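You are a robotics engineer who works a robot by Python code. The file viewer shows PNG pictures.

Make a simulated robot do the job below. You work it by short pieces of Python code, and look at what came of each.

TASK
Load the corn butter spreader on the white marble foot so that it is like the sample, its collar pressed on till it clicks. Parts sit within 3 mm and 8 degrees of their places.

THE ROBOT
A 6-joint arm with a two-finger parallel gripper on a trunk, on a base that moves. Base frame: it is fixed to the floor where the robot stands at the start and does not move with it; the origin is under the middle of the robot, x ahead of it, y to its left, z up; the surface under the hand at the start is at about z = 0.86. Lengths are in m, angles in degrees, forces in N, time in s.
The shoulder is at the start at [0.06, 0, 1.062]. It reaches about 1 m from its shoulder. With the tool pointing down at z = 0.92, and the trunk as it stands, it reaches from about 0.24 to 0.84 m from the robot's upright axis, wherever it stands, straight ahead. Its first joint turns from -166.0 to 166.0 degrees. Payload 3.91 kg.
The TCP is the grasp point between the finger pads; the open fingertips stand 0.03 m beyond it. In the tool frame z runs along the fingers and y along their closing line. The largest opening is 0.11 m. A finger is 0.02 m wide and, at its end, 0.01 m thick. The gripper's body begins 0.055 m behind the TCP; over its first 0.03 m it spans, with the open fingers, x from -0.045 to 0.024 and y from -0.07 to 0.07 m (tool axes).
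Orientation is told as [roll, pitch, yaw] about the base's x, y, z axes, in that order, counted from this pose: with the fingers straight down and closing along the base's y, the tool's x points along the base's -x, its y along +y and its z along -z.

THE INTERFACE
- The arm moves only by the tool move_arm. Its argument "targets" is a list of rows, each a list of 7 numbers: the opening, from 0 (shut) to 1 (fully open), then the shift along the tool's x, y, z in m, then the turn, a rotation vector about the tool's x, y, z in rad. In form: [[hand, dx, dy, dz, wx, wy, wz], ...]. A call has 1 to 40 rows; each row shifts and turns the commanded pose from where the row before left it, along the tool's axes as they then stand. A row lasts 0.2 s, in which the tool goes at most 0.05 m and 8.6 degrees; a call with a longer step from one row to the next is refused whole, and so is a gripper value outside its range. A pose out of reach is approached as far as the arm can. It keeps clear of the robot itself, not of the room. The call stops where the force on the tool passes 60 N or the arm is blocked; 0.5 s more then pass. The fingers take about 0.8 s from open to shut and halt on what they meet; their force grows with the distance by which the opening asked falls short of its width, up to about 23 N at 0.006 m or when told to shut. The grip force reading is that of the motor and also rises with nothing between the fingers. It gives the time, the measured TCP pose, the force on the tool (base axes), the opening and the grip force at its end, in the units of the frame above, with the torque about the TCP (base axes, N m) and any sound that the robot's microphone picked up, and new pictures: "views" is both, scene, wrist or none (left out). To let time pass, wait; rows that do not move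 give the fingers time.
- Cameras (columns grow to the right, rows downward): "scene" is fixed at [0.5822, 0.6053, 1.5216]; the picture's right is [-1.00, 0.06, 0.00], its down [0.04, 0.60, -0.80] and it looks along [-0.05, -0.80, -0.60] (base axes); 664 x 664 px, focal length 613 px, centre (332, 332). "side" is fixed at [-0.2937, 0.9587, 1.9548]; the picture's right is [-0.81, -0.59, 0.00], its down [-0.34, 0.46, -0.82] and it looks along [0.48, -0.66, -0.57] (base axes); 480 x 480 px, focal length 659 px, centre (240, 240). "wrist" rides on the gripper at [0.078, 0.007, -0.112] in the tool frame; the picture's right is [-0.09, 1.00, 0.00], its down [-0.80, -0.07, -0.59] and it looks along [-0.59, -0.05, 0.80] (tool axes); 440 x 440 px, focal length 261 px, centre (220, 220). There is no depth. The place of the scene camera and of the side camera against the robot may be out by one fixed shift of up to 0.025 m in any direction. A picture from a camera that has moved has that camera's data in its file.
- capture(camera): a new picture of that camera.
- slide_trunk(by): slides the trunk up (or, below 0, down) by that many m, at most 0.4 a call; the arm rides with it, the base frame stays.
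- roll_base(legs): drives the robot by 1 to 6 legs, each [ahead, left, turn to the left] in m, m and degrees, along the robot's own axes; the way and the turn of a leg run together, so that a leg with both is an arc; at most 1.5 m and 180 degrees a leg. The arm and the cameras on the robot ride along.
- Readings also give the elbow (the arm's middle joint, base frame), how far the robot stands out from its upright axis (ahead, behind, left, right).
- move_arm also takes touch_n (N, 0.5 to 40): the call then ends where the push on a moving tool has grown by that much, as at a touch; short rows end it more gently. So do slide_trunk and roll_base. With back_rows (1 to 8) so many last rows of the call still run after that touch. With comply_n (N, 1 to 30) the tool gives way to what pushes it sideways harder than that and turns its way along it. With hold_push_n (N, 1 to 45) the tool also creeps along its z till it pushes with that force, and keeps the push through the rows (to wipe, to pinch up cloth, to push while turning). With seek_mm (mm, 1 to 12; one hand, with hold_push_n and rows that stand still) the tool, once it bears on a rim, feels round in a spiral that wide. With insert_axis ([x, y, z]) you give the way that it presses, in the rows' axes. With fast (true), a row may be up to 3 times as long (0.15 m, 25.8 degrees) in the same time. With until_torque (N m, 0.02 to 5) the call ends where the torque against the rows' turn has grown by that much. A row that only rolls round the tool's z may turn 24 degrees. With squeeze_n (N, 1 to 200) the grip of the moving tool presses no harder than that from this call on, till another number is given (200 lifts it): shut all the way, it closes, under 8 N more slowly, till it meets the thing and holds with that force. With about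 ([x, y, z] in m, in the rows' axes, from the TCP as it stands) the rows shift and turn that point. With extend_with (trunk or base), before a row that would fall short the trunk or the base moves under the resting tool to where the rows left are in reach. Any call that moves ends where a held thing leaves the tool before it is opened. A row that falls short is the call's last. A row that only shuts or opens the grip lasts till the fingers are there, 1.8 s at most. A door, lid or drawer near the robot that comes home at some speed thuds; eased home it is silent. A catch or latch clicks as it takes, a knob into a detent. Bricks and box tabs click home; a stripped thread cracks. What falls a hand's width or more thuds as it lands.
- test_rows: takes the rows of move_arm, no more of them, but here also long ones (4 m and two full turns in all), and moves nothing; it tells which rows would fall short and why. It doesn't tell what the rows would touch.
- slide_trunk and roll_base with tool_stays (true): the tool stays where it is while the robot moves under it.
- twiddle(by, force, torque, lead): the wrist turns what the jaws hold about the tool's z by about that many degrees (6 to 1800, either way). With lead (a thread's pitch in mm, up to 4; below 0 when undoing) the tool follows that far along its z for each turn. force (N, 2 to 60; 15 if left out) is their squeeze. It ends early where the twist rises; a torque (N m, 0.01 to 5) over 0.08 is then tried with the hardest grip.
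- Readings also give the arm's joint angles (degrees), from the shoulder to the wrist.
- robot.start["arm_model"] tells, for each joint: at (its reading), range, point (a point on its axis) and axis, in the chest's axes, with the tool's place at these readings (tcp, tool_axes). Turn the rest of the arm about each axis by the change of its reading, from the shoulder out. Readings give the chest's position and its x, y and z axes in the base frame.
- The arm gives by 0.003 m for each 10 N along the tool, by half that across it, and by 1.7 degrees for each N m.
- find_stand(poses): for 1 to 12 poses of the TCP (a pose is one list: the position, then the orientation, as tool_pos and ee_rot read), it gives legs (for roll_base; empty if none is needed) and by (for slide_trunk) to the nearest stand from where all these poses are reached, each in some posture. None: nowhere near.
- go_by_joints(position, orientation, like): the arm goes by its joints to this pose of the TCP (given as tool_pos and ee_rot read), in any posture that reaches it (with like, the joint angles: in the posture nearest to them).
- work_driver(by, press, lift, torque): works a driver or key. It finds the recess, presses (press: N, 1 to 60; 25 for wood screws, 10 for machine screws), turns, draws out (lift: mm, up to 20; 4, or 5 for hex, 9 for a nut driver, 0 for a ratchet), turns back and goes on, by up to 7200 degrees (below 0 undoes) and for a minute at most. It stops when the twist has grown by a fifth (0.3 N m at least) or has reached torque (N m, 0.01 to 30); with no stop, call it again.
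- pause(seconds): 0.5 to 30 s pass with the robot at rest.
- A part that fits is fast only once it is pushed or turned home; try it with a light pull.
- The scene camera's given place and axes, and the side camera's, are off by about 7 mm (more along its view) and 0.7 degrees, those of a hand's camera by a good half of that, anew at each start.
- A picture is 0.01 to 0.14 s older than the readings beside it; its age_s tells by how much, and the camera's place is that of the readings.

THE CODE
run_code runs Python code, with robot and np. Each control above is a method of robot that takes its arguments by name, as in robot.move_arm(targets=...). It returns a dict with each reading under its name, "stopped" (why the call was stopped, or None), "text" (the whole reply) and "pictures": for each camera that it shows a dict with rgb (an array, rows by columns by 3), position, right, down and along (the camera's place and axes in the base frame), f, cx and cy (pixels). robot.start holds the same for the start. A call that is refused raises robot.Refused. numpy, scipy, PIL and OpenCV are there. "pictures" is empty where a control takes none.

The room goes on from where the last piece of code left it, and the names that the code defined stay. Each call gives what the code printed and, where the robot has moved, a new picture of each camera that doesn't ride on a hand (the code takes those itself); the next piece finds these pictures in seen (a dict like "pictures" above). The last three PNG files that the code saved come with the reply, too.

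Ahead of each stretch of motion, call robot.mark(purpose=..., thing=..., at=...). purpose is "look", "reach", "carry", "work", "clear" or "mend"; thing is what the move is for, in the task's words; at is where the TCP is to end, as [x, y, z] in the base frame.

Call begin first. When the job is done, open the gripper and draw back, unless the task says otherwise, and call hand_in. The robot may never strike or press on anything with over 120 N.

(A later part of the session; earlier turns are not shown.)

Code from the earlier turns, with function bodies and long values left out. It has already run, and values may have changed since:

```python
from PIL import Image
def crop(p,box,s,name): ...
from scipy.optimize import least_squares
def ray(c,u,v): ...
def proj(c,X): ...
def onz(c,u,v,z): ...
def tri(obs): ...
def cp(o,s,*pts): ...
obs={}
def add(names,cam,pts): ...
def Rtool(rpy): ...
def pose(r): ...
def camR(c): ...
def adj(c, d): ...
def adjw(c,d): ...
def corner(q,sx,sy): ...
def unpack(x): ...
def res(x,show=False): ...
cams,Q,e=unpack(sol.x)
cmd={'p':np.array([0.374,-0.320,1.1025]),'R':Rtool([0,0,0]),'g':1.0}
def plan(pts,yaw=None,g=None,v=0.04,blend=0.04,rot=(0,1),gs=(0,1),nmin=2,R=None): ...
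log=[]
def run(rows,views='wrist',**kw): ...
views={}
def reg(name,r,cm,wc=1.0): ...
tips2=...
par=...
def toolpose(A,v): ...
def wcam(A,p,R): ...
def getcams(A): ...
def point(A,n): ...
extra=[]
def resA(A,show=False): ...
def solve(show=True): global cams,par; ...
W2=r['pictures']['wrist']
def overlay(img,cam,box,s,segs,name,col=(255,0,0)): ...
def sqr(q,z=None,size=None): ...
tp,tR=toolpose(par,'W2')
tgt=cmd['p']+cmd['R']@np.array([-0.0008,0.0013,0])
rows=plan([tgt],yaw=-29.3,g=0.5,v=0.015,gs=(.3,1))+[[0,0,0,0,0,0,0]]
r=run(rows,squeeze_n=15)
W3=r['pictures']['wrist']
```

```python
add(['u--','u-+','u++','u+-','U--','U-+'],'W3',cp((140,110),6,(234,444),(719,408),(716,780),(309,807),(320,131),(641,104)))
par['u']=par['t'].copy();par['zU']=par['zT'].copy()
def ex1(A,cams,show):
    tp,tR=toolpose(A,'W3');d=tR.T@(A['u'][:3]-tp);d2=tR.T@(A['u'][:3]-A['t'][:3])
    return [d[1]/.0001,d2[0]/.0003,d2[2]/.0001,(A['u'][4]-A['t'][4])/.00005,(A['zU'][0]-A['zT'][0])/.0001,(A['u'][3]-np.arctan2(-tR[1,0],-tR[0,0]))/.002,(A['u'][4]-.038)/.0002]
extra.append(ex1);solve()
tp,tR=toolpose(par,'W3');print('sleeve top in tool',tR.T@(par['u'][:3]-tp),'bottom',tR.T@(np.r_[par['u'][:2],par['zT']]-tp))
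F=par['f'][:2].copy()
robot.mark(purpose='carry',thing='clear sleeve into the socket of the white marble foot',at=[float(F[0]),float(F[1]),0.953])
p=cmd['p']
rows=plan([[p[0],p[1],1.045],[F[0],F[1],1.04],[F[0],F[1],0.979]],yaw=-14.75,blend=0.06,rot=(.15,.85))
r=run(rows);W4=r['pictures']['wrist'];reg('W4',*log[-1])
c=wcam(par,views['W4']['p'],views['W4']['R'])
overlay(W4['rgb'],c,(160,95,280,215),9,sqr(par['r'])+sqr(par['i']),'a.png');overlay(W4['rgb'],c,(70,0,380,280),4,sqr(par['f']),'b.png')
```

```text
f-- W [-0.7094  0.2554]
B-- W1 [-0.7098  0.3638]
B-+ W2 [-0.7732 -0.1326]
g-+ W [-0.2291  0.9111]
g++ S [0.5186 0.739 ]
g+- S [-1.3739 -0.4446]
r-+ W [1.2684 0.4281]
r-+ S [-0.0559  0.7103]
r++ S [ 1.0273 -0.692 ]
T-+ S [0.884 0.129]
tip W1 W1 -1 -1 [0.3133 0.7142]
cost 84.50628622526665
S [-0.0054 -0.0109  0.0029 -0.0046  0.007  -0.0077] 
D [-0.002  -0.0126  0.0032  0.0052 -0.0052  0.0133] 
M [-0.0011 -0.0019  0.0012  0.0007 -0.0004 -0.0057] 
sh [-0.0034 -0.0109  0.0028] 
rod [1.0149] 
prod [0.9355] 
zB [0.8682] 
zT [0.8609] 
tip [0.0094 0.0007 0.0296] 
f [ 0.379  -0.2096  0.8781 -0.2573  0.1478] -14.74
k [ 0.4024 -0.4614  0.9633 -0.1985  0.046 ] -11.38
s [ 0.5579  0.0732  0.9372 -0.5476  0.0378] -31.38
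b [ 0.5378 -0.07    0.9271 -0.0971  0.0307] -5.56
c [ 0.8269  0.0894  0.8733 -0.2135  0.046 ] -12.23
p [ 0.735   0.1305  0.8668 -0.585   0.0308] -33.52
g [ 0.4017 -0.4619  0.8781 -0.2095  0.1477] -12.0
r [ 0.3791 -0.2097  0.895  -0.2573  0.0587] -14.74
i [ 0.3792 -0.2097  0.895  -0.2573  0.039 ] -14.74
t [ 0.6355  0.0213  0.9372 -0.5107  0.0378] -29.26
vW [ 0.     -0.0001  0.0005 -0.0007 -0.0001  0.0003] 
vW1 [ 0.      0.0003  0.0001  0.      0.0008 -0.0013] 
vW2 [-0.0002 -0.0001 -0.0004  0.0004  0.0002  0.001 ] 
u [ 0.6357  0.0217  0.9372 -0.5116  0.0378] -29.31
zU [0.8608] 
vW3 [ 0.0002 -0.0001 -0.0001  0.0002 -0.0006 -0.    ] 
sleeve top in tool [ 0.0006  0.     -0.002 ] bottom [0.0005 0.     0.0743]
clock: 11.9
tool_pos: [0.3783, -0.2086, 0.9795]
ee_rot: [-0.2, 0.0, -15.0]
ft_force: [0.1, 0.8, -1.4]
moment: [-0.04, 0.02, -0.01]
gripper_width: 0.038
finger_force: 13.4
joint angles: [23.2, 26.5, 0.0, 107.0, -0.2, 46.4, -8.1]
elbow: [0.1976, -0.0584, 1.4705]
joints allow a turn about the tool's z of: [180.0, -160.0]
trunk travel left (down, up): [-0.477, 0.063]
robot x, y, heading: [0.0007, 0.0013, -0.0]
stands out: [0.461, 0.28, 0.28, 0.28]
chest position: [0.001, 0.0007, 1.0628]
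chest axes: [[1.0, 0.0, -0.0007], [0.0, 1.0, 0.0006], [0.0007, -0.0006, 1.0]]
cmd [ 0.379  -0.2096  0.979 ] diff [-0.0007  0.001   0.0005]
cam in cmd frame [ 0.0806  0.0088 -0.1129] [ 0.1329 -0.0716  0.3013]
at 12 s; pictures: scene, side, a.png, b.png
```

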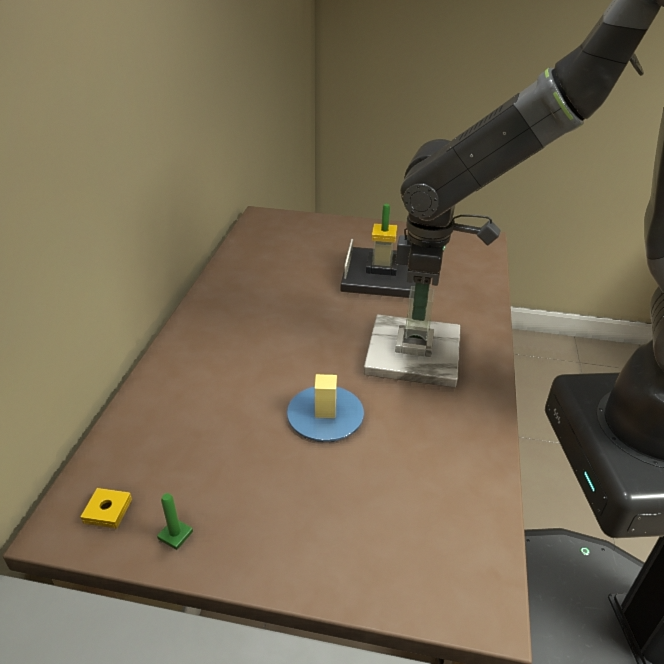

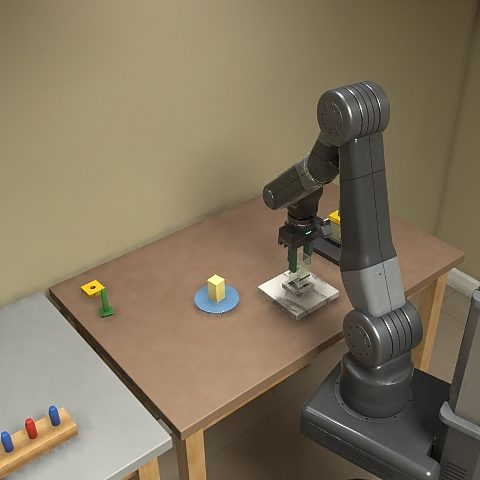

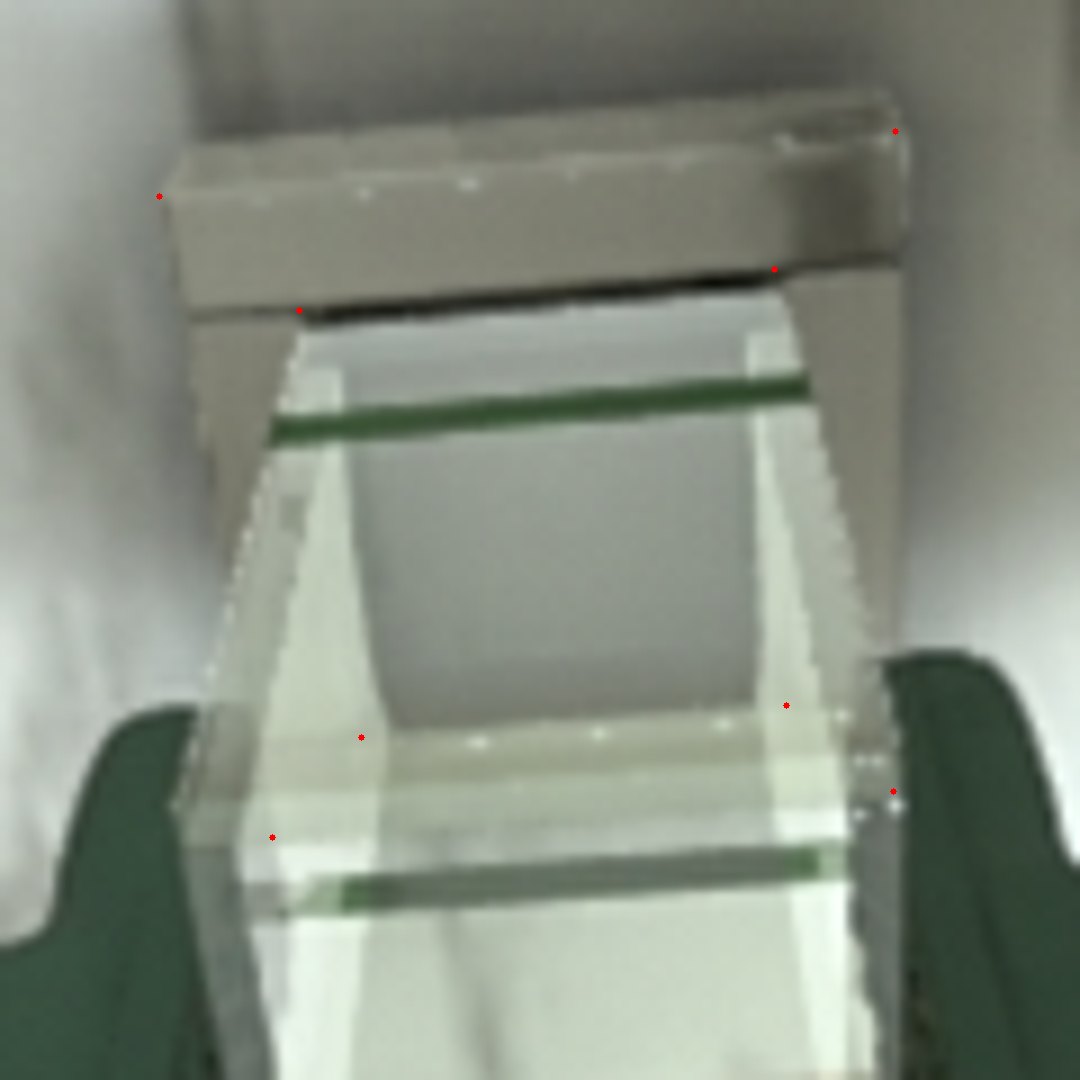

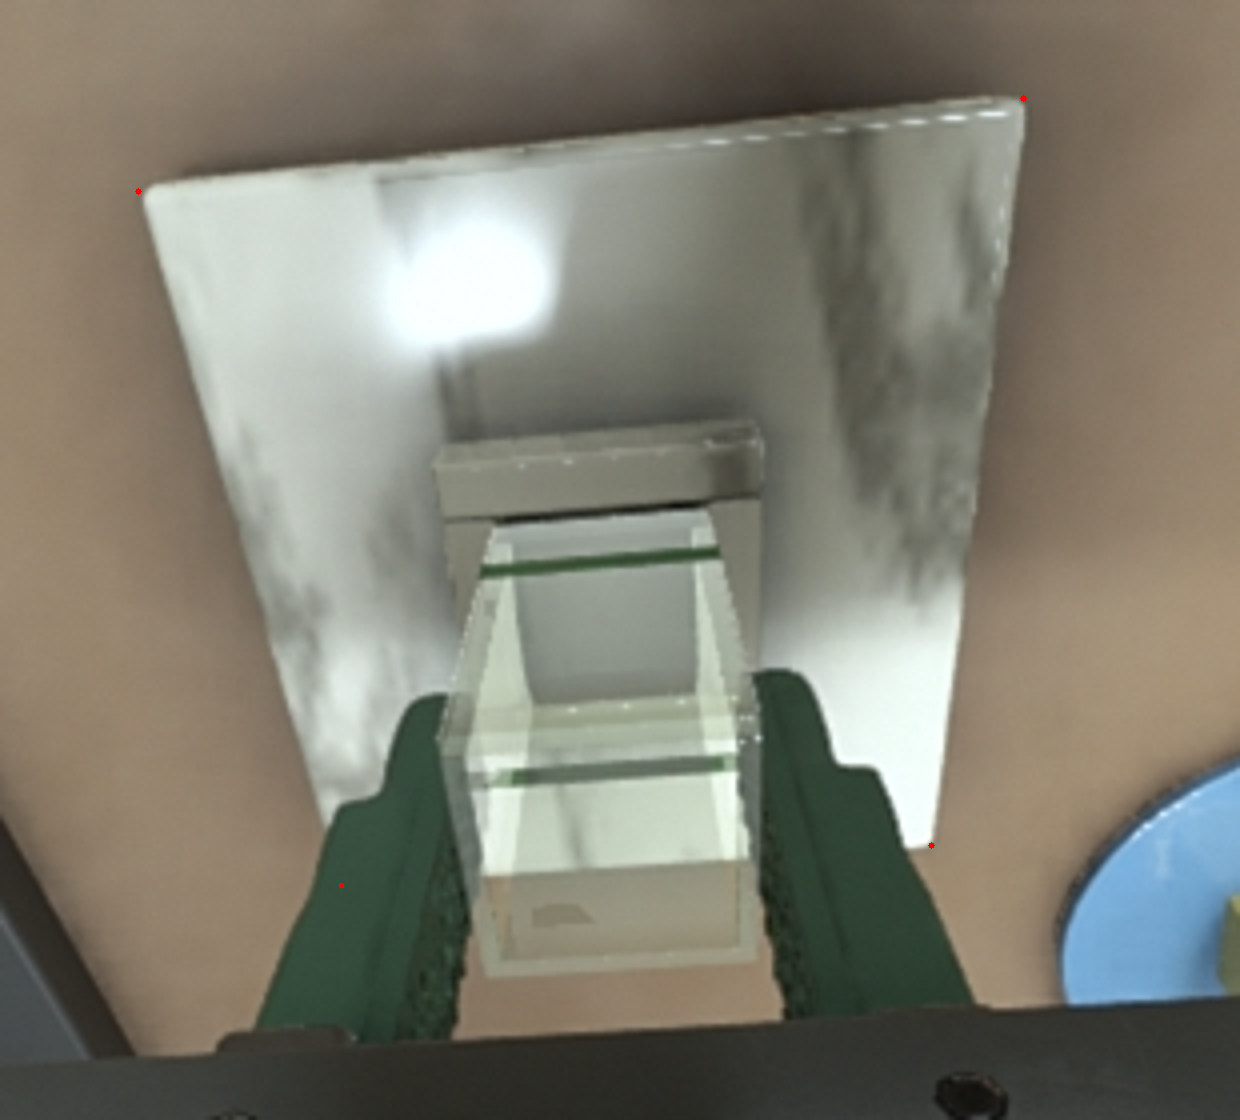

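```python
add(['f--','f-+','f++'],'W4',cp((70,0),4,(142,192),(1027,100),(936,847)))
add(['r--','r-+'],'W4',cp((160,95),9,(166,194),(909,131)))
def linedist(cam,X1,X2,p):
    a,b=proj(cam,X1),proj(cam,X2);t=(b-a)/np.linalg.norm(b-a);d=np.array(p)-a;return t[0]*d[1]-t[1]*d[0]
lines=[('W4','i--','i-+',p) for p in cp((160,95),9,(190,319),(900,262),(540,291))]+[('W4','i+-','i++',p) for p in cp((160,95),9,(400,736),(750,711))]
def ex2(A,cams,show):
    r=[linedist(cams[k],point(A,a),point(A,b),p)/.4 for k,a,b,p in lines]
    if show:print('lines',np.array(r)*.4)
    return r
extra.append(ex2);solve()
tp,tR=toolpose(par,'W4');print('socket in tool',tR.T@(par['i'][:3]-tp),'yaw',np.degrees(par['i'][3]-np.arctan2(-tR[1,0],-tR[0,0])))
S4=seen['scene']
hb=[tp+tR@np.array([0.0005+sx*.019,sy*.019,z]) for sx in(1,-1) for sy in (1,-1) for z in(.0743,-.002)]
overlay(S4['rgb'],cams['S'],(385,280,450,365),12,hb+sqr(par['r']),'a.png')
```

```text
B-- W1 [-0.7013  0.3705]
B-+ W2 [-0.7606 -0.1271]
g-+ W [-0.2088  0.9154]
g++ S [0.5371 0.7219]
g+- S [-1.3636 -0.4451]
r-+ W [1.4714 0.332 ]
r-+ S [0.0133 0.8185]
r++ S [ 0.9306 -0.6084]
T-+ S [0.8847 0.1407]
tip W1 W1 -1 -1 [0.3203 0.7129]
lines [-0.2701  0.1427 -0.0557 -0.0683  0.0798]
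cost 87.40556860482722
S [-0.0052 -0.011   0.0026 -0.0044  0.0072 -0.0076] 
D [-0.0013 -0.0125  0.0025  0.0054 -0.005   0.0134] 
M [-0.0012 -0.0019  0.0012  0.0011 -0.0005 -0.0057] 
sh [-0.003  -0.011   0.0024] 
rod [1.015] 
prod [0.9355] 
zB [0.8684] 
zT [0.8609] 
tip [0.0094 0.0007 0.0295] 
f [ 0.3791 -0.2093  0.8784 -0.2576  0.1477] -14.76
k [ 0.4024 -0.461   0.9634 -0.1988  0.046 ] -11.39
s [ 0.5579  0.0733  0.9373 -0.5478  0.0378] -31.39
b [ 0.5379 -0.0698  0.9273 -0.0972  0.0307] -5.57
c [ 0.8269  0.0894  0.8734 -0.2137  0.046 ] -12.24
p [ 0.735   0.1305  0.8669 -0.5853  0.0308] -33.54
g [ 0.4017 -0.4615  0.8784 -0.2096  0.1475] -12.01
r [ 0.3792 -0.2093  0.8951 -0.2576  0.0589] -14.76
i [ 0.3793 -0.2094  0.8952 -0.2576  0.0391] -14.76
t [ 0.6355  0.0213  0.9373 -0.511   0.0378] -29.28
vW [ 0.0001  0.0002  0.0005 -0.0011 -0.0004  0.0003] 
vW1 [ 0.0001  0.0003  0.0001  0.      0.0007 -0.0014] 
vW2 [-0.0002 -0.0001 -0.0004  0.0003  0.      0.0012] 
u [ 0.6357  0.0217  0.9373 -0.5116  0.0378] -29.31
zU [0.8609] 
vW3 [ 0.0002 -0.0001 -0.0001  0.0003 -0.0007 -0.    ] 
vW4 [-0.0001 -0.0003 -0.0001  0.0004  0.0006 -0.0001] 
socket in tool [-0.0015  0.0003  0.0842] yaw 0.17153500134479246
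at 12 s; pictures: a.png
```

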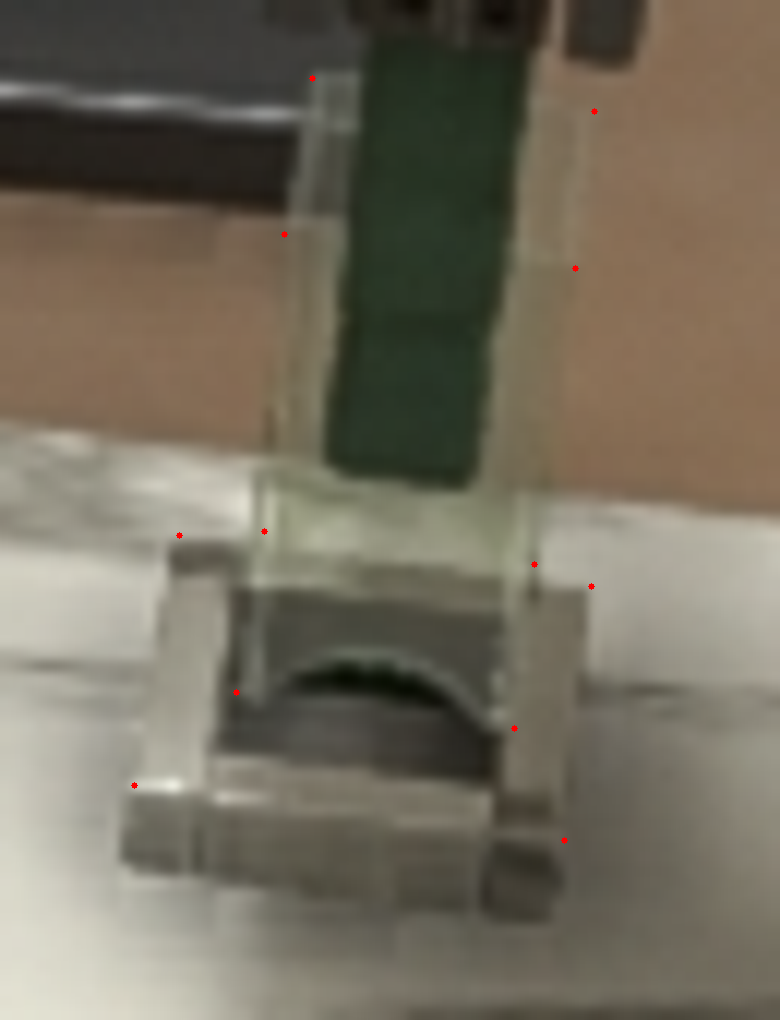

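```python
rows=[[0,-0.0012,0.0002,0.002,0,0,-0.0015],[0,-0.0008,0.0001,0.003,0,0,-0.001]]+[[0,0,0,0.003,0,0,0]]*6+[[0,0,0,0.002,0,0,0]]*3
r=run(rows,touch_n=4);W5=r['pictures']['wrist'];print(r['stopped'])
crop(W5,(140,95,310,265),6,'a.png')
```

```text
clock: 13.4
tool_pos: [0.3809, -0.2093, 0.9712]
ee_rot: [-0.2, 0.0, -14.5]
ft_force: [-0.5, -0.7, 0.1]
moment: [-0.01, 0.01, -0.01]
gripper_width: 0.038
finger_force: 13.5
joint angles: [23.3, 27.8, 0.0, 107.1, -0.1, 45.0, -8.6]
elbow: [0.2053, -0.0623, 1.4655]
joints allow a turn about the tool's z of: [180.0, -160.0]
trunk travel left (down, up): [-0.477, 0.063]
robot x, y, heading: [0.0007, 0.0013, -0.0]
stands out: [0.464, 0.28, 0.28, 0.28]
chest position: [0.0009, 0.0006, 1.0628]
chest axes: [[1.0, 0.0, -0.0006], [0.0, 1.0, 0.0006], [0.0006, -0.0006, 1.0]]
stopped in row 5: the force on the tool changed by as much as was asked; the commanded pose now lies on the row's line, as far along as the tool got
cmd [ 0.381  -0.2098  0.95  ] diff [-0.0001  0.0005  0.0212]
cam in cmd frame [ 0.0797  0.0074 -0.1326] [ 0.1932 -0.0548 -0.0191]
stopped in row 5: the force on the tool changed by as much as was asked; the commanded pose now lies on the row's line, as far along as the tool got
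at 13 s; pictures: scene, side, a.png
```

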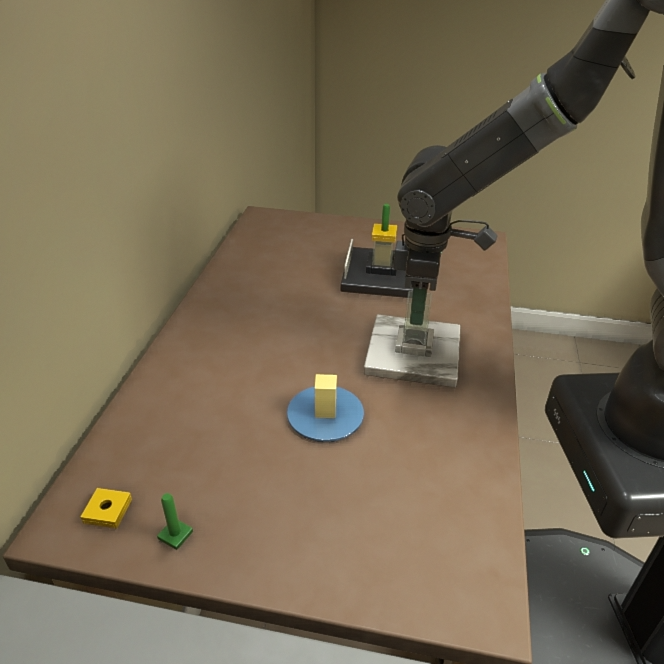

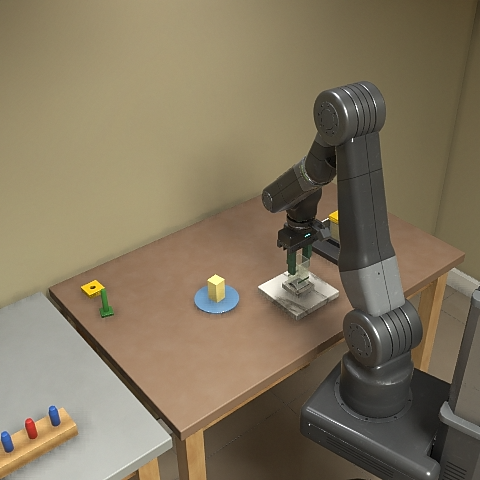

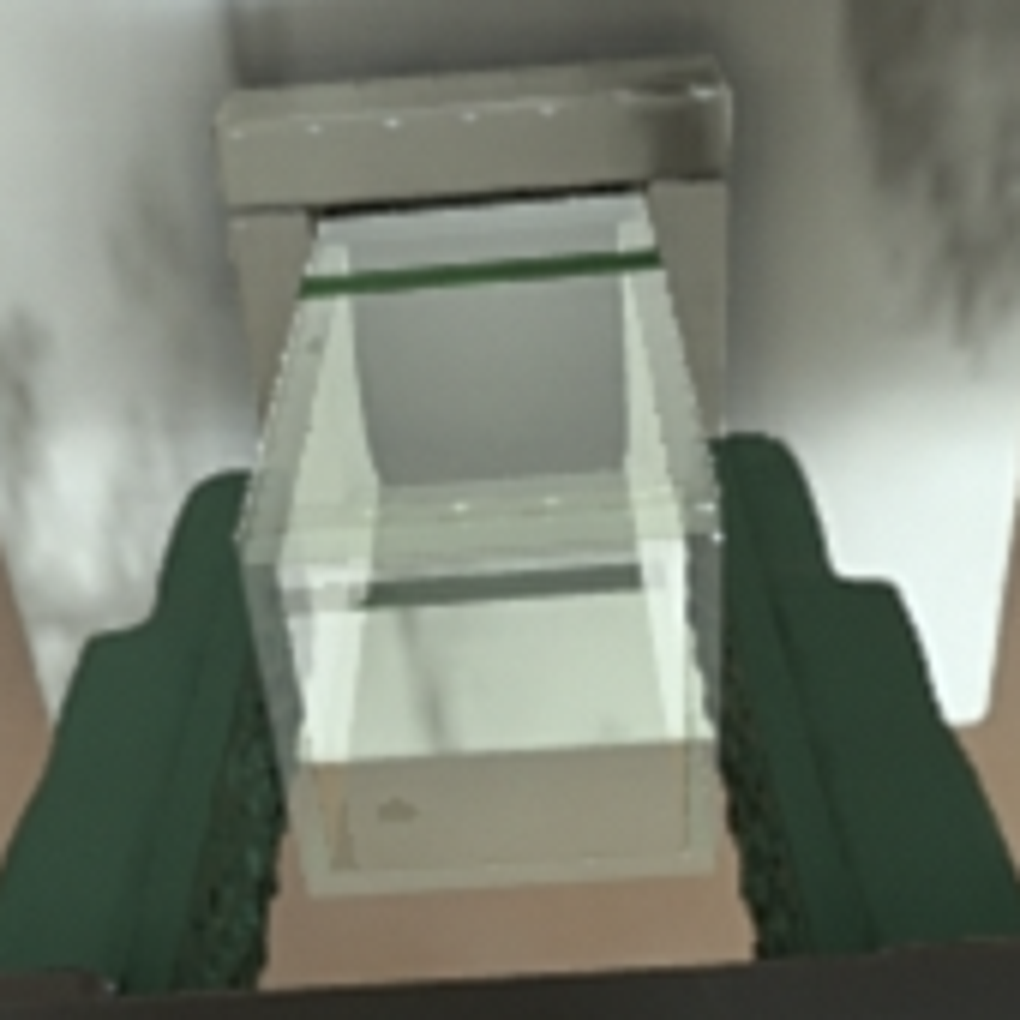

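```python
cmd['p'][2]=0.9703;log[-1][1]['p'][2]=0.9703;reg('W5',*log[-1])
crop(W5,(170,105,270,145),13,'a.png');crop(W5,(180,155,270,205),13,'b.png');S5=seen['scene'];crop(S5,(385,300,450,365),15,'c.png')
g=W5['rgb'].astype(float).mean(2)
print(g[124:136,[180,185,200,210,220,230,240,252,257]].round())
print(g[126:136,186:198].round());print(g[122:132,242:254].round())
```

```text
[[128. 128. 125. 122. 120. 119. 110.  70.  57.]
 [128. 130. 125. 122. 121. 109.  67.  95.  92.]
 [128. 128. 125. 117. 105.  63.  19. 111. 112.]
 [127. 129. 118.  92.  49.  32.  80. 110. 110.]
 [124. 120.  76.  41.  43.  94. 159. 108. 110.]
 [101.  89.  25.  55. 109. 159. 159. 108. 111.]
 [ 96. 102.  63. 125. 158. 158. 153. 108. 111.]
 [120. 120. 136. 155. 159. 155. 151. 109. 111.]
 [135. 123. 153. 155. 157. 154. 143. 108. 111.]
 [124. 122. 151. 154. 154. 147. 140. 107. 111.]
 [120. 121. 149. 150. 146. 146. 142. 106. 111.]
 [120. 119. 144. 145. 147. 146. 144. 107. 110.]]
[[128. 129. 128. 128. 129. 130. 128. 128. 129. 128. 129. 129.]
 [130. 129. 129. 127. 128. 130. 130. 129. 129. 127. 127. 125.]
 [117. 118. 116. 114. 113. 113. 113. 113. 111. 103.  98.  95.]
 [ 86.  85.  89.  89.  78.  66.  65.  66.  51.  40.  38.  35.]
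 [ 98.  96.  96. 103.  97.  62.  46.  47.  26.  20.  33.  37.]
 [120. 123. 121. 122. 120.  86.  63.  82.  85.  87. 101. 107.]
 [123. 124. 123. 122. 120.  94.  88. 150. 153. 148. 149. 149.]
 [121. 123. 122. 120. 118. 101.  94. 159. 157. 151. 150. 149.]
 [120. 122. 120. 119. 118. 111. 106. 147. 149. 146. 147. 147.]
 [120. 121. 120. 118. 120. 119. 134. 144. 151. 153. 154. 151.]]
[[107. 104. 104. 103. 101.  95.  86.  77.  71.  70.  68.  67.]
 [110. 108. 106. 104. 102.  94.  85.  72.  66.  64.  66.  64.]
 [106. 102.  99.  95.  91.  82.  75.  70.  71.  70.  70.  62.]
 [ 58.  53.  51.  59.  63.  55.  80.  99.  98.  96.  95.  91.]
 [ 24.  24.  40.  57.  68.  62. 100. 115. 113. 112. 111. 112.]
 [ 88.  91. 105. 115. 117.  96. 103. 113. 111. 111. 110. 111.]
 [157. 155. 155. 158. 161. 130. 105. 109. 110. 109. 108. 109.]
 [156. 154. 154. 157. 161. 140. 107. 107. 109. 110. 108. 109.]
 [150. 149. 150. 152. 159. 158. 112. 105. 109. 107. 108. 110.]
 [147. 149. 154. 159. 163. 162. 115. 104. 108. 110. 109. 111.]]
at 13 s; pictures: a.png, b.png, c.png
```

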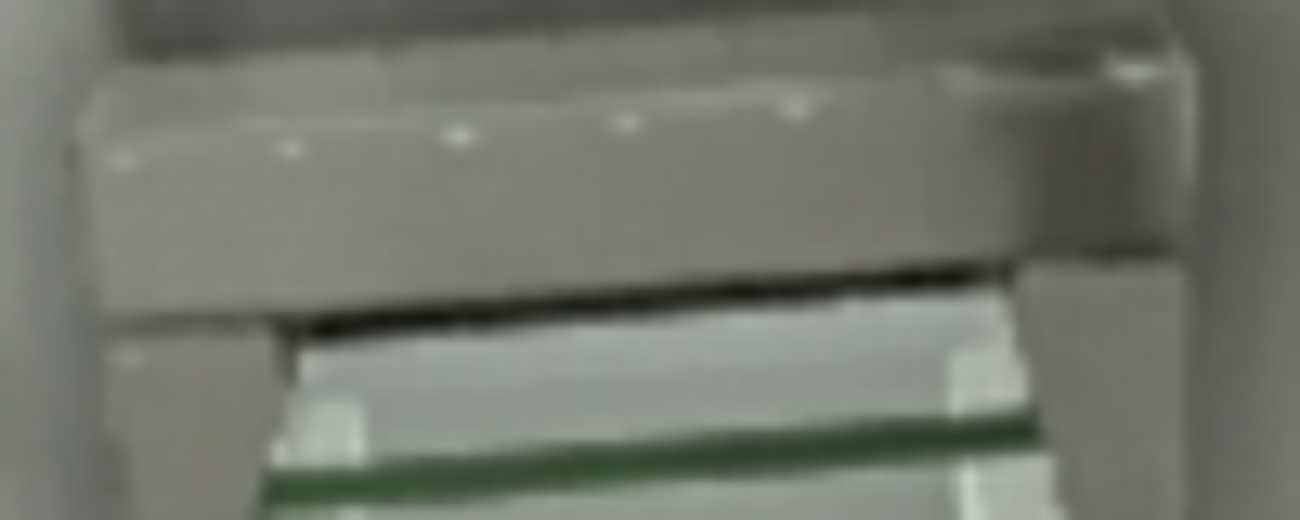

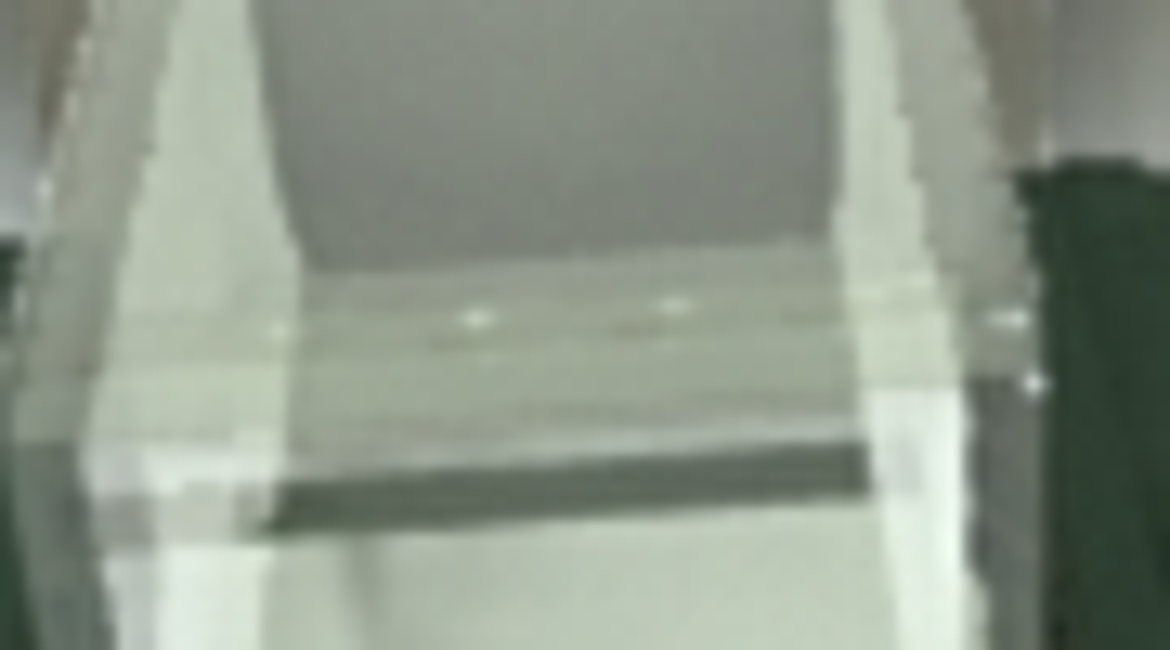

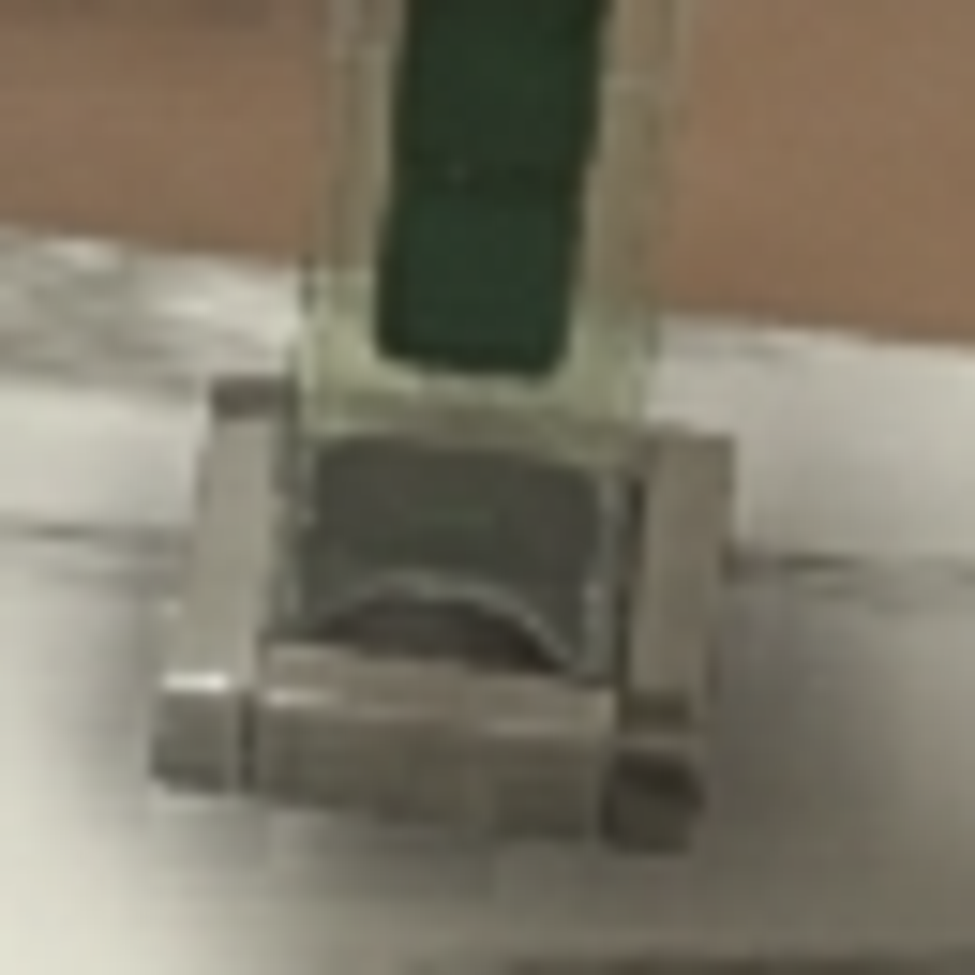

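```python
rows=[[0,0.0008,-0.0004,0,0,0,0],[0,0,0,0.001,0,0,0],[0,0,0,0.002,0,0,0]]+[[0,0,0,0.003,0,0,0]]*4+[[0,0,0,0.002,0,0,0]]*3
r=run(rows,touch_n=5);W6=r['pictures']['wrist'];print(r['stopped'])
crop(W6,(140,95,310,265),6,'a.png')
```

```text
clock: 14.7
tool_pos: [0.3807, -0.2092, 0.9708]
ee_rot: [-0.3, 0.1, -14.5]
ft_force: [-0.2, -0.2, -0.5]
moment: [0.02, 0.02, -0.02]
gripper_width: 0.038
finger_force: 13.0
joint angles: [23.2, 27.9, 0.0, 107.1, -0.3, 45.1, -8.5]
elbow: [0.2053, -0.0623, 1.4655]
joints allow a turn about the tool's z of: [180.0, -160.0]
trunk travel left (down, up): [-0.478, 0.062]
robot x, y, heading: [0.0007, 0.0013, -0.0]
stands out: [0.464, 0.28, 0.28, 0.28]
chest position: [0.001, 0.0007, 1.0628]
chest axes: [[1.0, 0.0, -0.0007], [0.0, 1.0, 0.0005], [0.0007, -0.0005, 1.0]]
stopped in row 4: the force on the tool changed by as much as was asked; the commanded pose now lies on the row's line, as far along as the tool got
cmd [ 0.3802 -0.21    0.9493] diff [0.0005 0.0008 0.0215]
cam in cmd frame [ 0.0792  0.0078 -0.1335] [ 0.1061 -0.0142 -0.0583]
stopped in row 4: the force on the tool changed by as much as was asked; the commanded pose now lies on the row's line, as far along as the tool got
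at 15 s; pictures: scene, side, a.png
```

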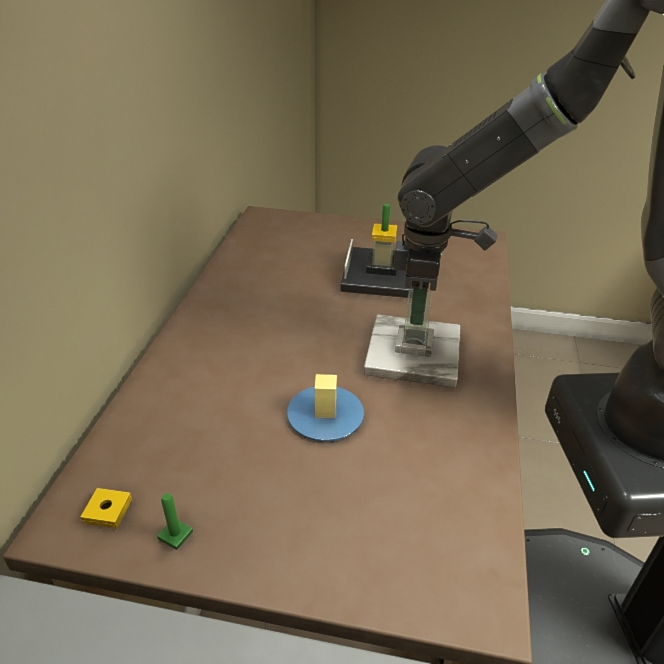

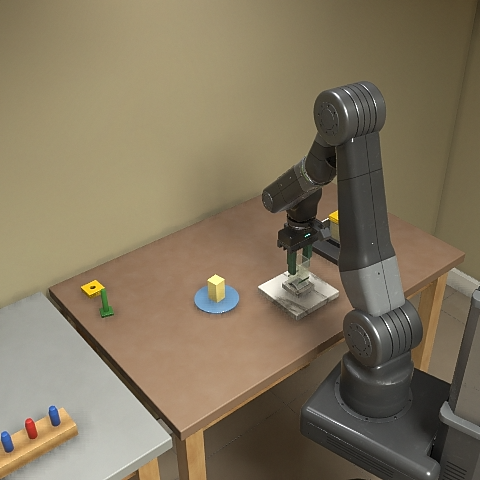

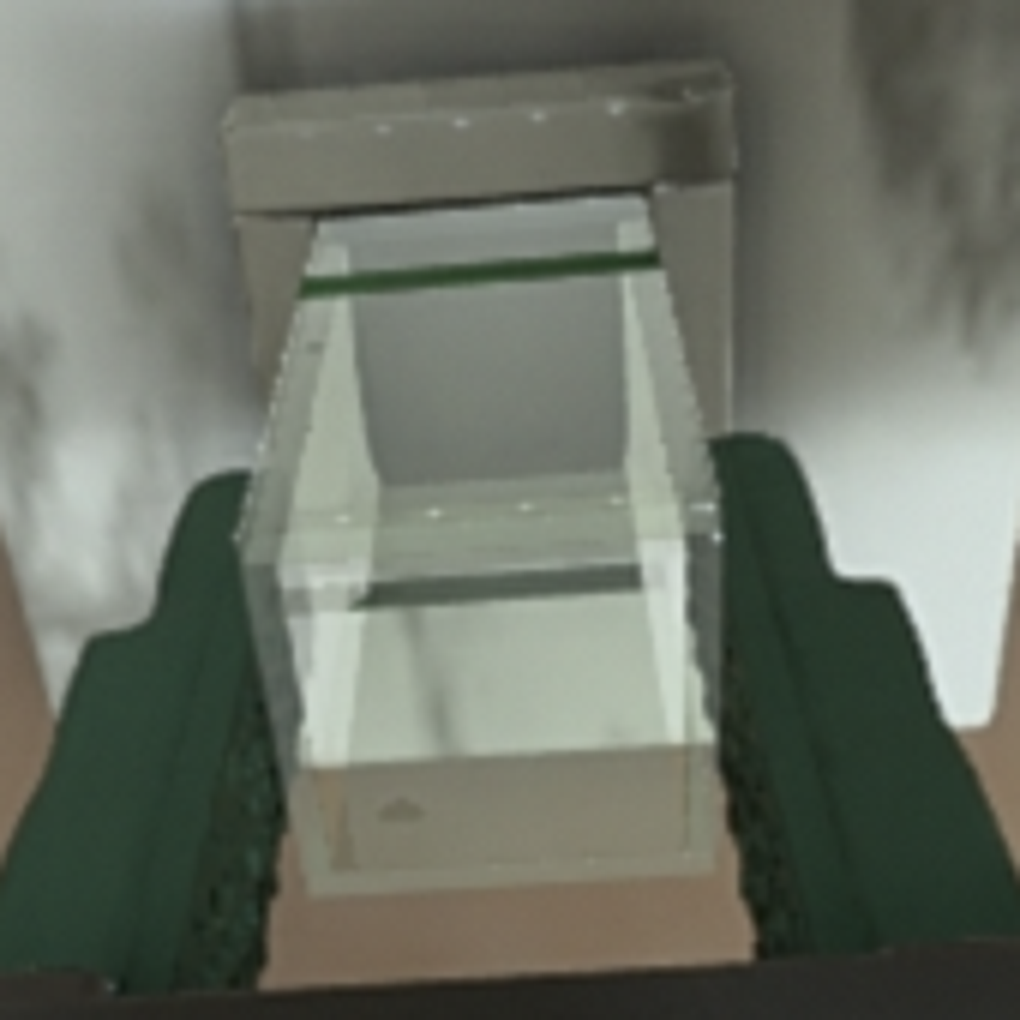

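```python
cmd['p'][2]=0.9703;log[-1][1]['p'][2]=0.9703;reg('W6',*log[-1])
from scipy.ndimage import map_coordinates
tc=wcam(par,np.zeros(3),np.eye(3))
def rect(img,z,xr,yr,res=0.0001):
    xs=np.arange(xr[0],xr[1],-res if xr[1]<xr[0] else res);ys=np.arange(yr[0],yr[1],res)
    X,Y=np.meshgrid(xs,ys,indexing='ij');uv=proj(tc,np.stack([X,Y,np.full_like(X,z)],-1))
    return np.stack([map_coordinates(img[...,k].astype(float),[uv[...,1]-.5,uv[...,0]-.5],order=3,mode='nearest') for k in range(3)],-1).clip(0,255),xs,ys
def grid(im,xs,ys,xl,yl):
    im=im.astype(np.uint8).copy()
    for x in xl:im[np.argmin(abs(xs-x)),::4]=(255,0,0)
    for y in yl:im[::4,np.argmin(abs(ys-y))]=(255,0,0)
    return im
out=[]
for W in (W5,W6):
    im,xs,ys=rect(W['rgb'],0.075,(0.036,0.008),(-.034,.034),0.00005)
    out.append(grid(np.clip((im-20)*1.6,0,255),xs,ys,[0.0195],[-.019,.019]))
    g=im.mean(2)
    for y0 in (-.025,-.014,-.007,0,.007,.014,.022):
        pr=g[:,abs(ys-y0)<.002].mean(1);d=np.gradient(pr);m=(xs<.024)&(xs>.018)
        print(y0,'fall',xs[m][np.argmin(d[m])].round(5),'min',xs[m][np.argmin(pr[m])].round(5),'rise',xs[m][np.argmax(d[m])].round(5))
    for x0 in (.025,.018,.015):
        pr=g[abs(xs-x0)<.0008].mean(0);d=np.gradient(pr)
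        f=lambda a,b,s:ys[(ys>a)&(ys<b)][np.argmax(s*d[(ys>a)&(ys<b)])].round(5)
        print(' x',x0,'outer',f(-.033,-.027,1),f(-.033,-.027,-1),f(.027,.033,-1),'inner L',f(-.022,-.018,-1),f(-.022,-.018,1),'R',f(.018,.022,-1),f(.018,.022,1))
Image.fromarray(np.vstack(out)).save('a.png')
im,xs,ys=rect(W6['rgb'],0.075,(0.036,-0.036),(-.036,.036),0.00007)
Image.fromarray(grid(np.clip((im-70)*2,0,255),xs,ys,[0.0195,-.0185],[-.019,.019])).save('b.png')
```

```text
-0.025 fall 0.02185 min 0.02125 rise 0.0206
-0.014 fall 0.0211 min 0.02045 rise 0.0196
-0.007 fall 0.02105 min 0.02035 rise 0.01955
0 fall 0.0211 min 0.02035 rise 0.0195
0.007 fall 0.02095 min 0.0203 rise 0.0195
0.014 fall 0.02085 min 0.0203 rise 0.01955
0.022 fall 0.02175 min 0.02135 rise 0.02055
 x 0.025 outer -0.029 -0.033 0.02955 inner L -0.0182 -0.01925 R 0.02 0.018
 x 0.018 outer -0.03005 -0.03125 0.02905 inner L -0.02025 -0.01925 R 0.01955 0.01815
 x 0.015 outer -0.0293 -0.0314 0.02895 inner L -0.01805 -0.0203 R 0.02035 0.0182
-0.025 fall 0.0212 min 0.02065 rise 0.02015
-0.014 fall 0.0208 min 0.02015 rise 0.01945
-0.007 fall 0.02065 min 0.0201 rise 0.01945
0 fall 0.02055 min 0.02005 rise 0.01935
0.007 fall 0.0206 min 0.0201 rise 0.01935
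0.014 fall 0.0207 min 0.0201 rise 0.0194
0.022 fall 0.0192 min 0.0211 rise 0.0202
 x 0.025 outer -0.02855 -0.03295 0.03005 inner L -0.0187 -0.0198 R 0.02055 0.01915
 x 0.018 outer -0.0286 -0.0296 0.02965 inner L -0.0183 -0.01925 R 0.0196 0.0207
 x 0.015 outer -0.0286 -0.03055 0.02975 inner L -0.01805 -0.02045 R 0.02015 0.02135
at 15 s; pictures: a.png, b.png
```

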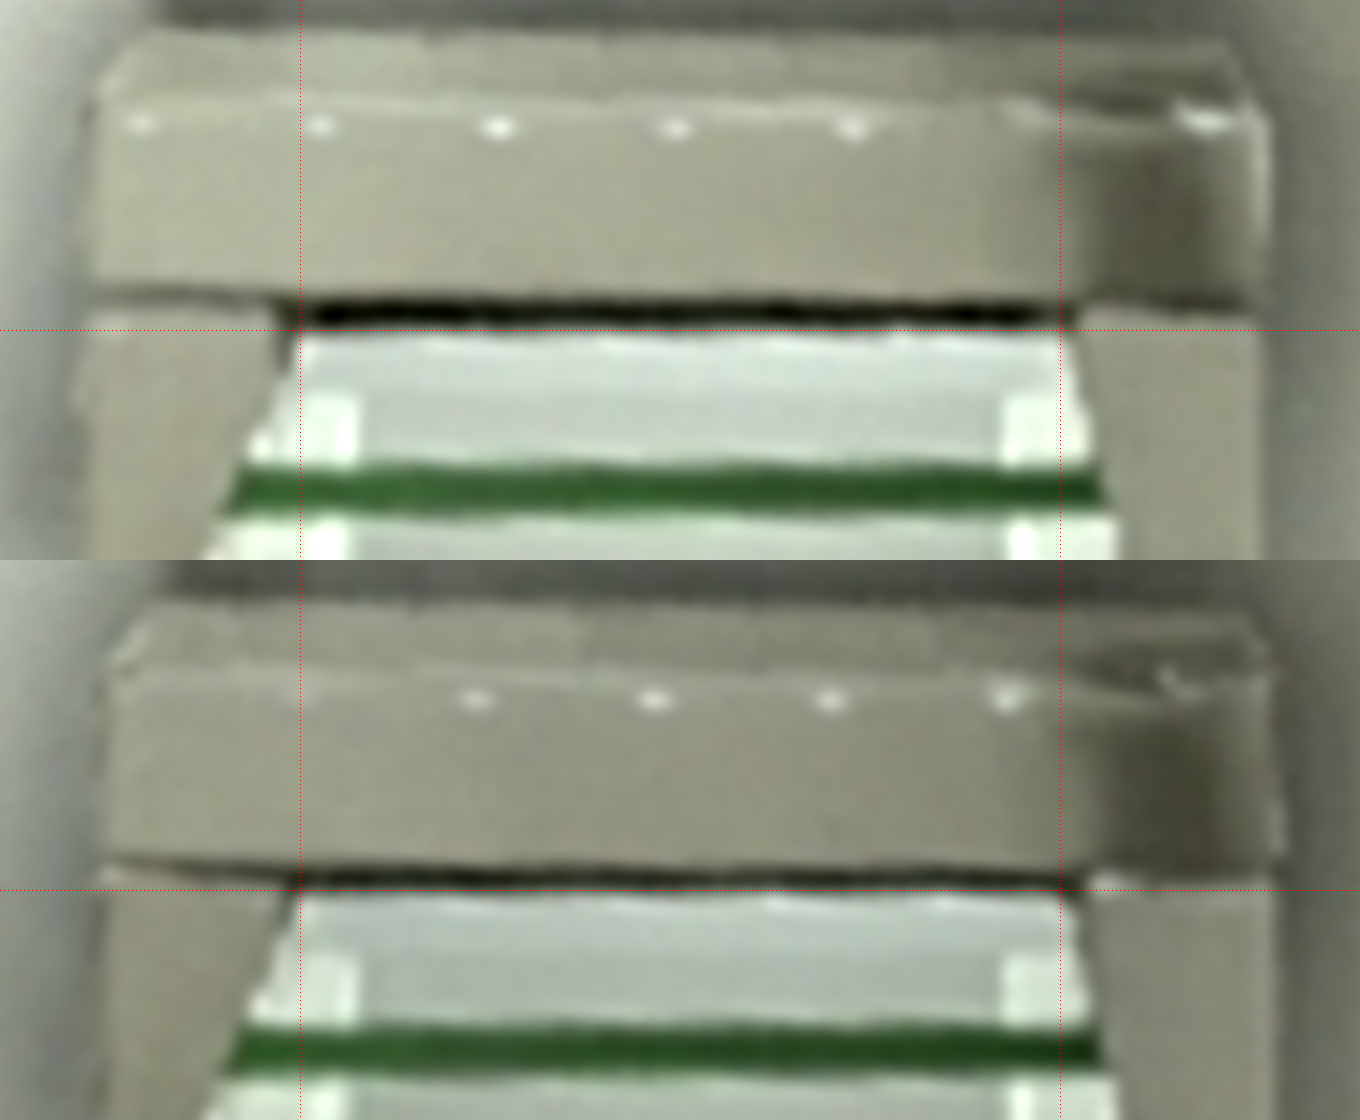

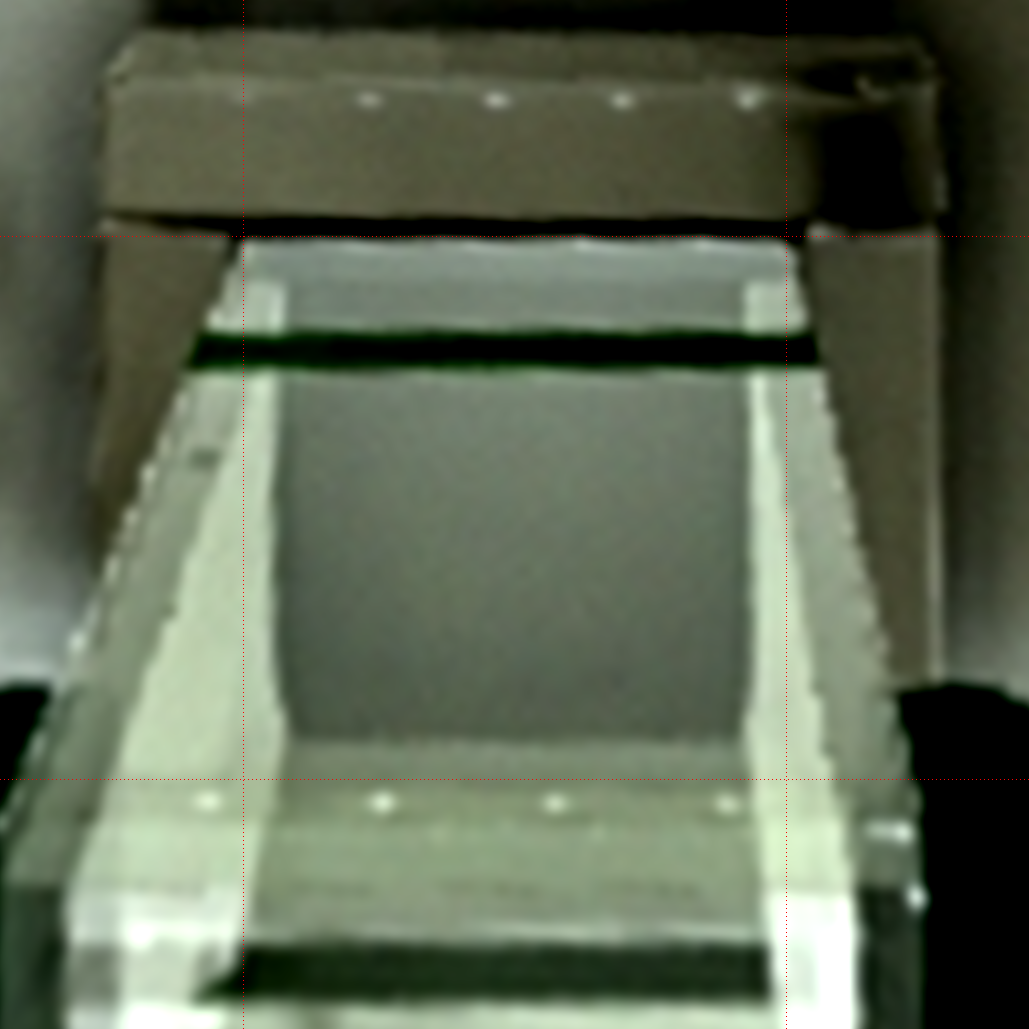

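```python
def edgefit(img,cam,A,B,nrm,half=0.002,n=25,sign=0,ch=None):
    # finds an edge near the 3D segment A-B, searching along nrm; returns offsets at A and B, rms
    A,B,nrm=map(lambda v:np.array(v,float),(A,B,nrm));ts=np.linspace(0,1,n);ds=np.linspace(-half,half,161);o=[]
    for t in ts:
        pr=0
        for dt in (-.33/n,0,.33/n):
            uv=proj(cam,A+(B-A)*(t+dt)+ds[:,None]*nrm)
            pr=pr+np.stack([map_coordinates(img[...,k].astype(float),[uv[:,1]-.5,uv[:,0]-.5],order=1,mode='nearest') for k in range(3)],-1)
        from scipy.ndimage import gaussian_filter1d
        px=np.linalg.norm(uv[-1]-uv[0])/160
        d=gaussian_filter1d(pr,0.6/px,axis=0,order=1,mode='nearest')
        d=np.linalg.norm(d,axis=1) if sign==0 else sign*(d@np.array(ch if ch is not None else [1,1,1.]))
        o.append(ds[np.argmax(d)])
    o=np.array(o);f=least_squares(lambda c:c[0]*(1-ts)+c[1]*ts-o,[np.median(o)]*2,loss='soft_l1',f_scale=.0001)
    return f.x,np.median(abs(f.fun))
def ex_(img,x,y0,y1,z,**k):
    c,e=edgefit(img,tc,(x,y0,z),(x,y1,z),(1,0,0),**k);return 'x=%.2f yaw=%.2f (%.2f)'%((x+c.mean())*1e3,np.degrees(-(c[1]-c[0])/(y1-y0)),e*1e3)
def ey_(img,y,x0,x1,z,**k):
    c,e=edgefit(img,tc,(x0,y,z),(x1,y,z),(0,1,0),**k);return 'y=%.2f at x=%.0f yaw=%.2f (%.2f)'%((y+c.mean())*1e3,(x0+x1)*500,np.degrees((c[1]-c[0])/(x1-x0)),e*1e3)
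for W in (W5,W6):
    I=W['rgb']
    print('foot L',ey_(I,-.074,-.05,.065,.092),'R',ey_(I,.074,-.065,.065,.092),'far',ex_(I,-.0735,-.025,.02,.092),'near',ex_(I,.075,-.065,.065,.109,half=.003))
    print('rim L',ey_(I,-.029,.0,.028,.075),'R',ey_(I,.0295,-.01,.018,.075),'in',ex_(I,.021,-.017,.015,.075,sign=1,half=.0012))
    print('sleeve stripe',ex_(I,.0195,-.017,.017,.056,sign=1),ex_(I,.0195,-.017,.017,.052,sign=-1),'top far',ex_(I,-.0185,-.017,.017,-.002,half=.001))
I=W3['rgb'];print(ex_(I,.0195,-.017,.017,.0743,half=.0012),ex_(I,-.0185,-.017,.017,-.002,half=.001))
```

```text
foot L y=-74.41 at x=8 yaw=0.33 (0.07) R y=73.38 at x=0 yaw=0.49 (0.07) far x=-72.52 yaw=0.42 (0.05) near x=75.81 yaw=0.46 (0.04)
rim L y=-29.43 at x=14 yaw=0.19 (0.17) R y=29.09 at x=4 yaw=-0.63 (0.05) in x=21.16 yaw=0.33 (0.02)
sleeve stripe x=19.28 yaw=-0.04 (0.06) x=18.51 yaw=-0.18 (0.05) top far x=-18.69 yaw=0.02 (0.07)
foot L y=-73.61 at x=8 yaw=0.31 (0.09) R y=74.27 at x=0 yaw=0.43 (0.05) far x=-73.19 yaw=0.45 (0.06) near x=75.21 yaw=0.42 (0.03)
rim L y=-28.62 at x=14 yaw=0.47 (0.14) R y=29.86 at x=4 yaw=-0.67 (0.04) in x=20.80 yaw=0.20 (0.07)
sleeve stripe x=19.28 yaw=-0.06 (0.05) x=18.49 yaw=-0.20 (0.05) top far x=-18.69 yaw=0.05 (0.07)
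x=19.49 yaw=-0.15 (0.07) x=-18.64 yaw=-0.02 (0.07)
at 15 s; pictures: none, as the robot has not moved
```

```python
r=run([[0,0.00045,0.0003,0,0,0,0.008]]);W7=r['pictures']['wrist']
I=W7['rgb']
print('foot L',ey_(I,-.074,-.05,.065,.092),'R',ey_(I,.074,-.065,.065,.092),'far',ex_(I,-.0735,-.025,.02,.092),'near',ex_(I,.075,-.065,.065,.109,half=.003))
im,xs,ys=rect(I,0.075,(0.036,0.008),(-.034,.034),0.00005)
Image.fromarray(grid(np.clip((im-20)*1.6,0,255),xs,ys,[0.0195],[-.019,.019])).save('a.png')
```

```text
clock: 15.1
tool_pos: [0.3804, -0.209, 0.9712]
ee_rot: [-0.1, 0.1, -15.0]
ft_force: [0.0, -0.8, -0.7]
moment: [-0.08, -0.01, -0.01]
gripper_width: 0.038
finger_force: 13.1
joint angles: [23.2, 27.8, 0.0, 107.1, -0.2, 45.2, -8.1]
elbow: [0.2053, -0.0623, 1.4655]
joints allow a turn about the tool's z of: [180.0, -160.0]
trunk travel left (down, up): [-0.478, 0.062]
robot x, y, heading: [0.0007, 0.0013, -0.0]
stands out: [0.464, 0.28, 0.28, 0.28]
chest position: [0.001, 0.0006, 1.0628]
chest axes: [[1.0, 0.0, -0.0007], [0.0, 1.0, 0.0006], [0.0007, -0.0006, 1.0]]
cmd [ 0.3798 -0.2096  0.9703] diff [0.0006 0.0006 0.0009]
cam in cmd frame [ 0.0794  0.008  -0.1134] [0.1972 0.0451 0.0674]
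foot L y=-74.05 at x=8 yaw=0.28 (0.05) R y=74.05 at x=0 yaw=0.38 (0.07) far x=-73.24 yaw=0.34 (0.07) near x=75.34 yaw=0.39 (0.04)
at 15 s; pictures: scene, side, a.png
```

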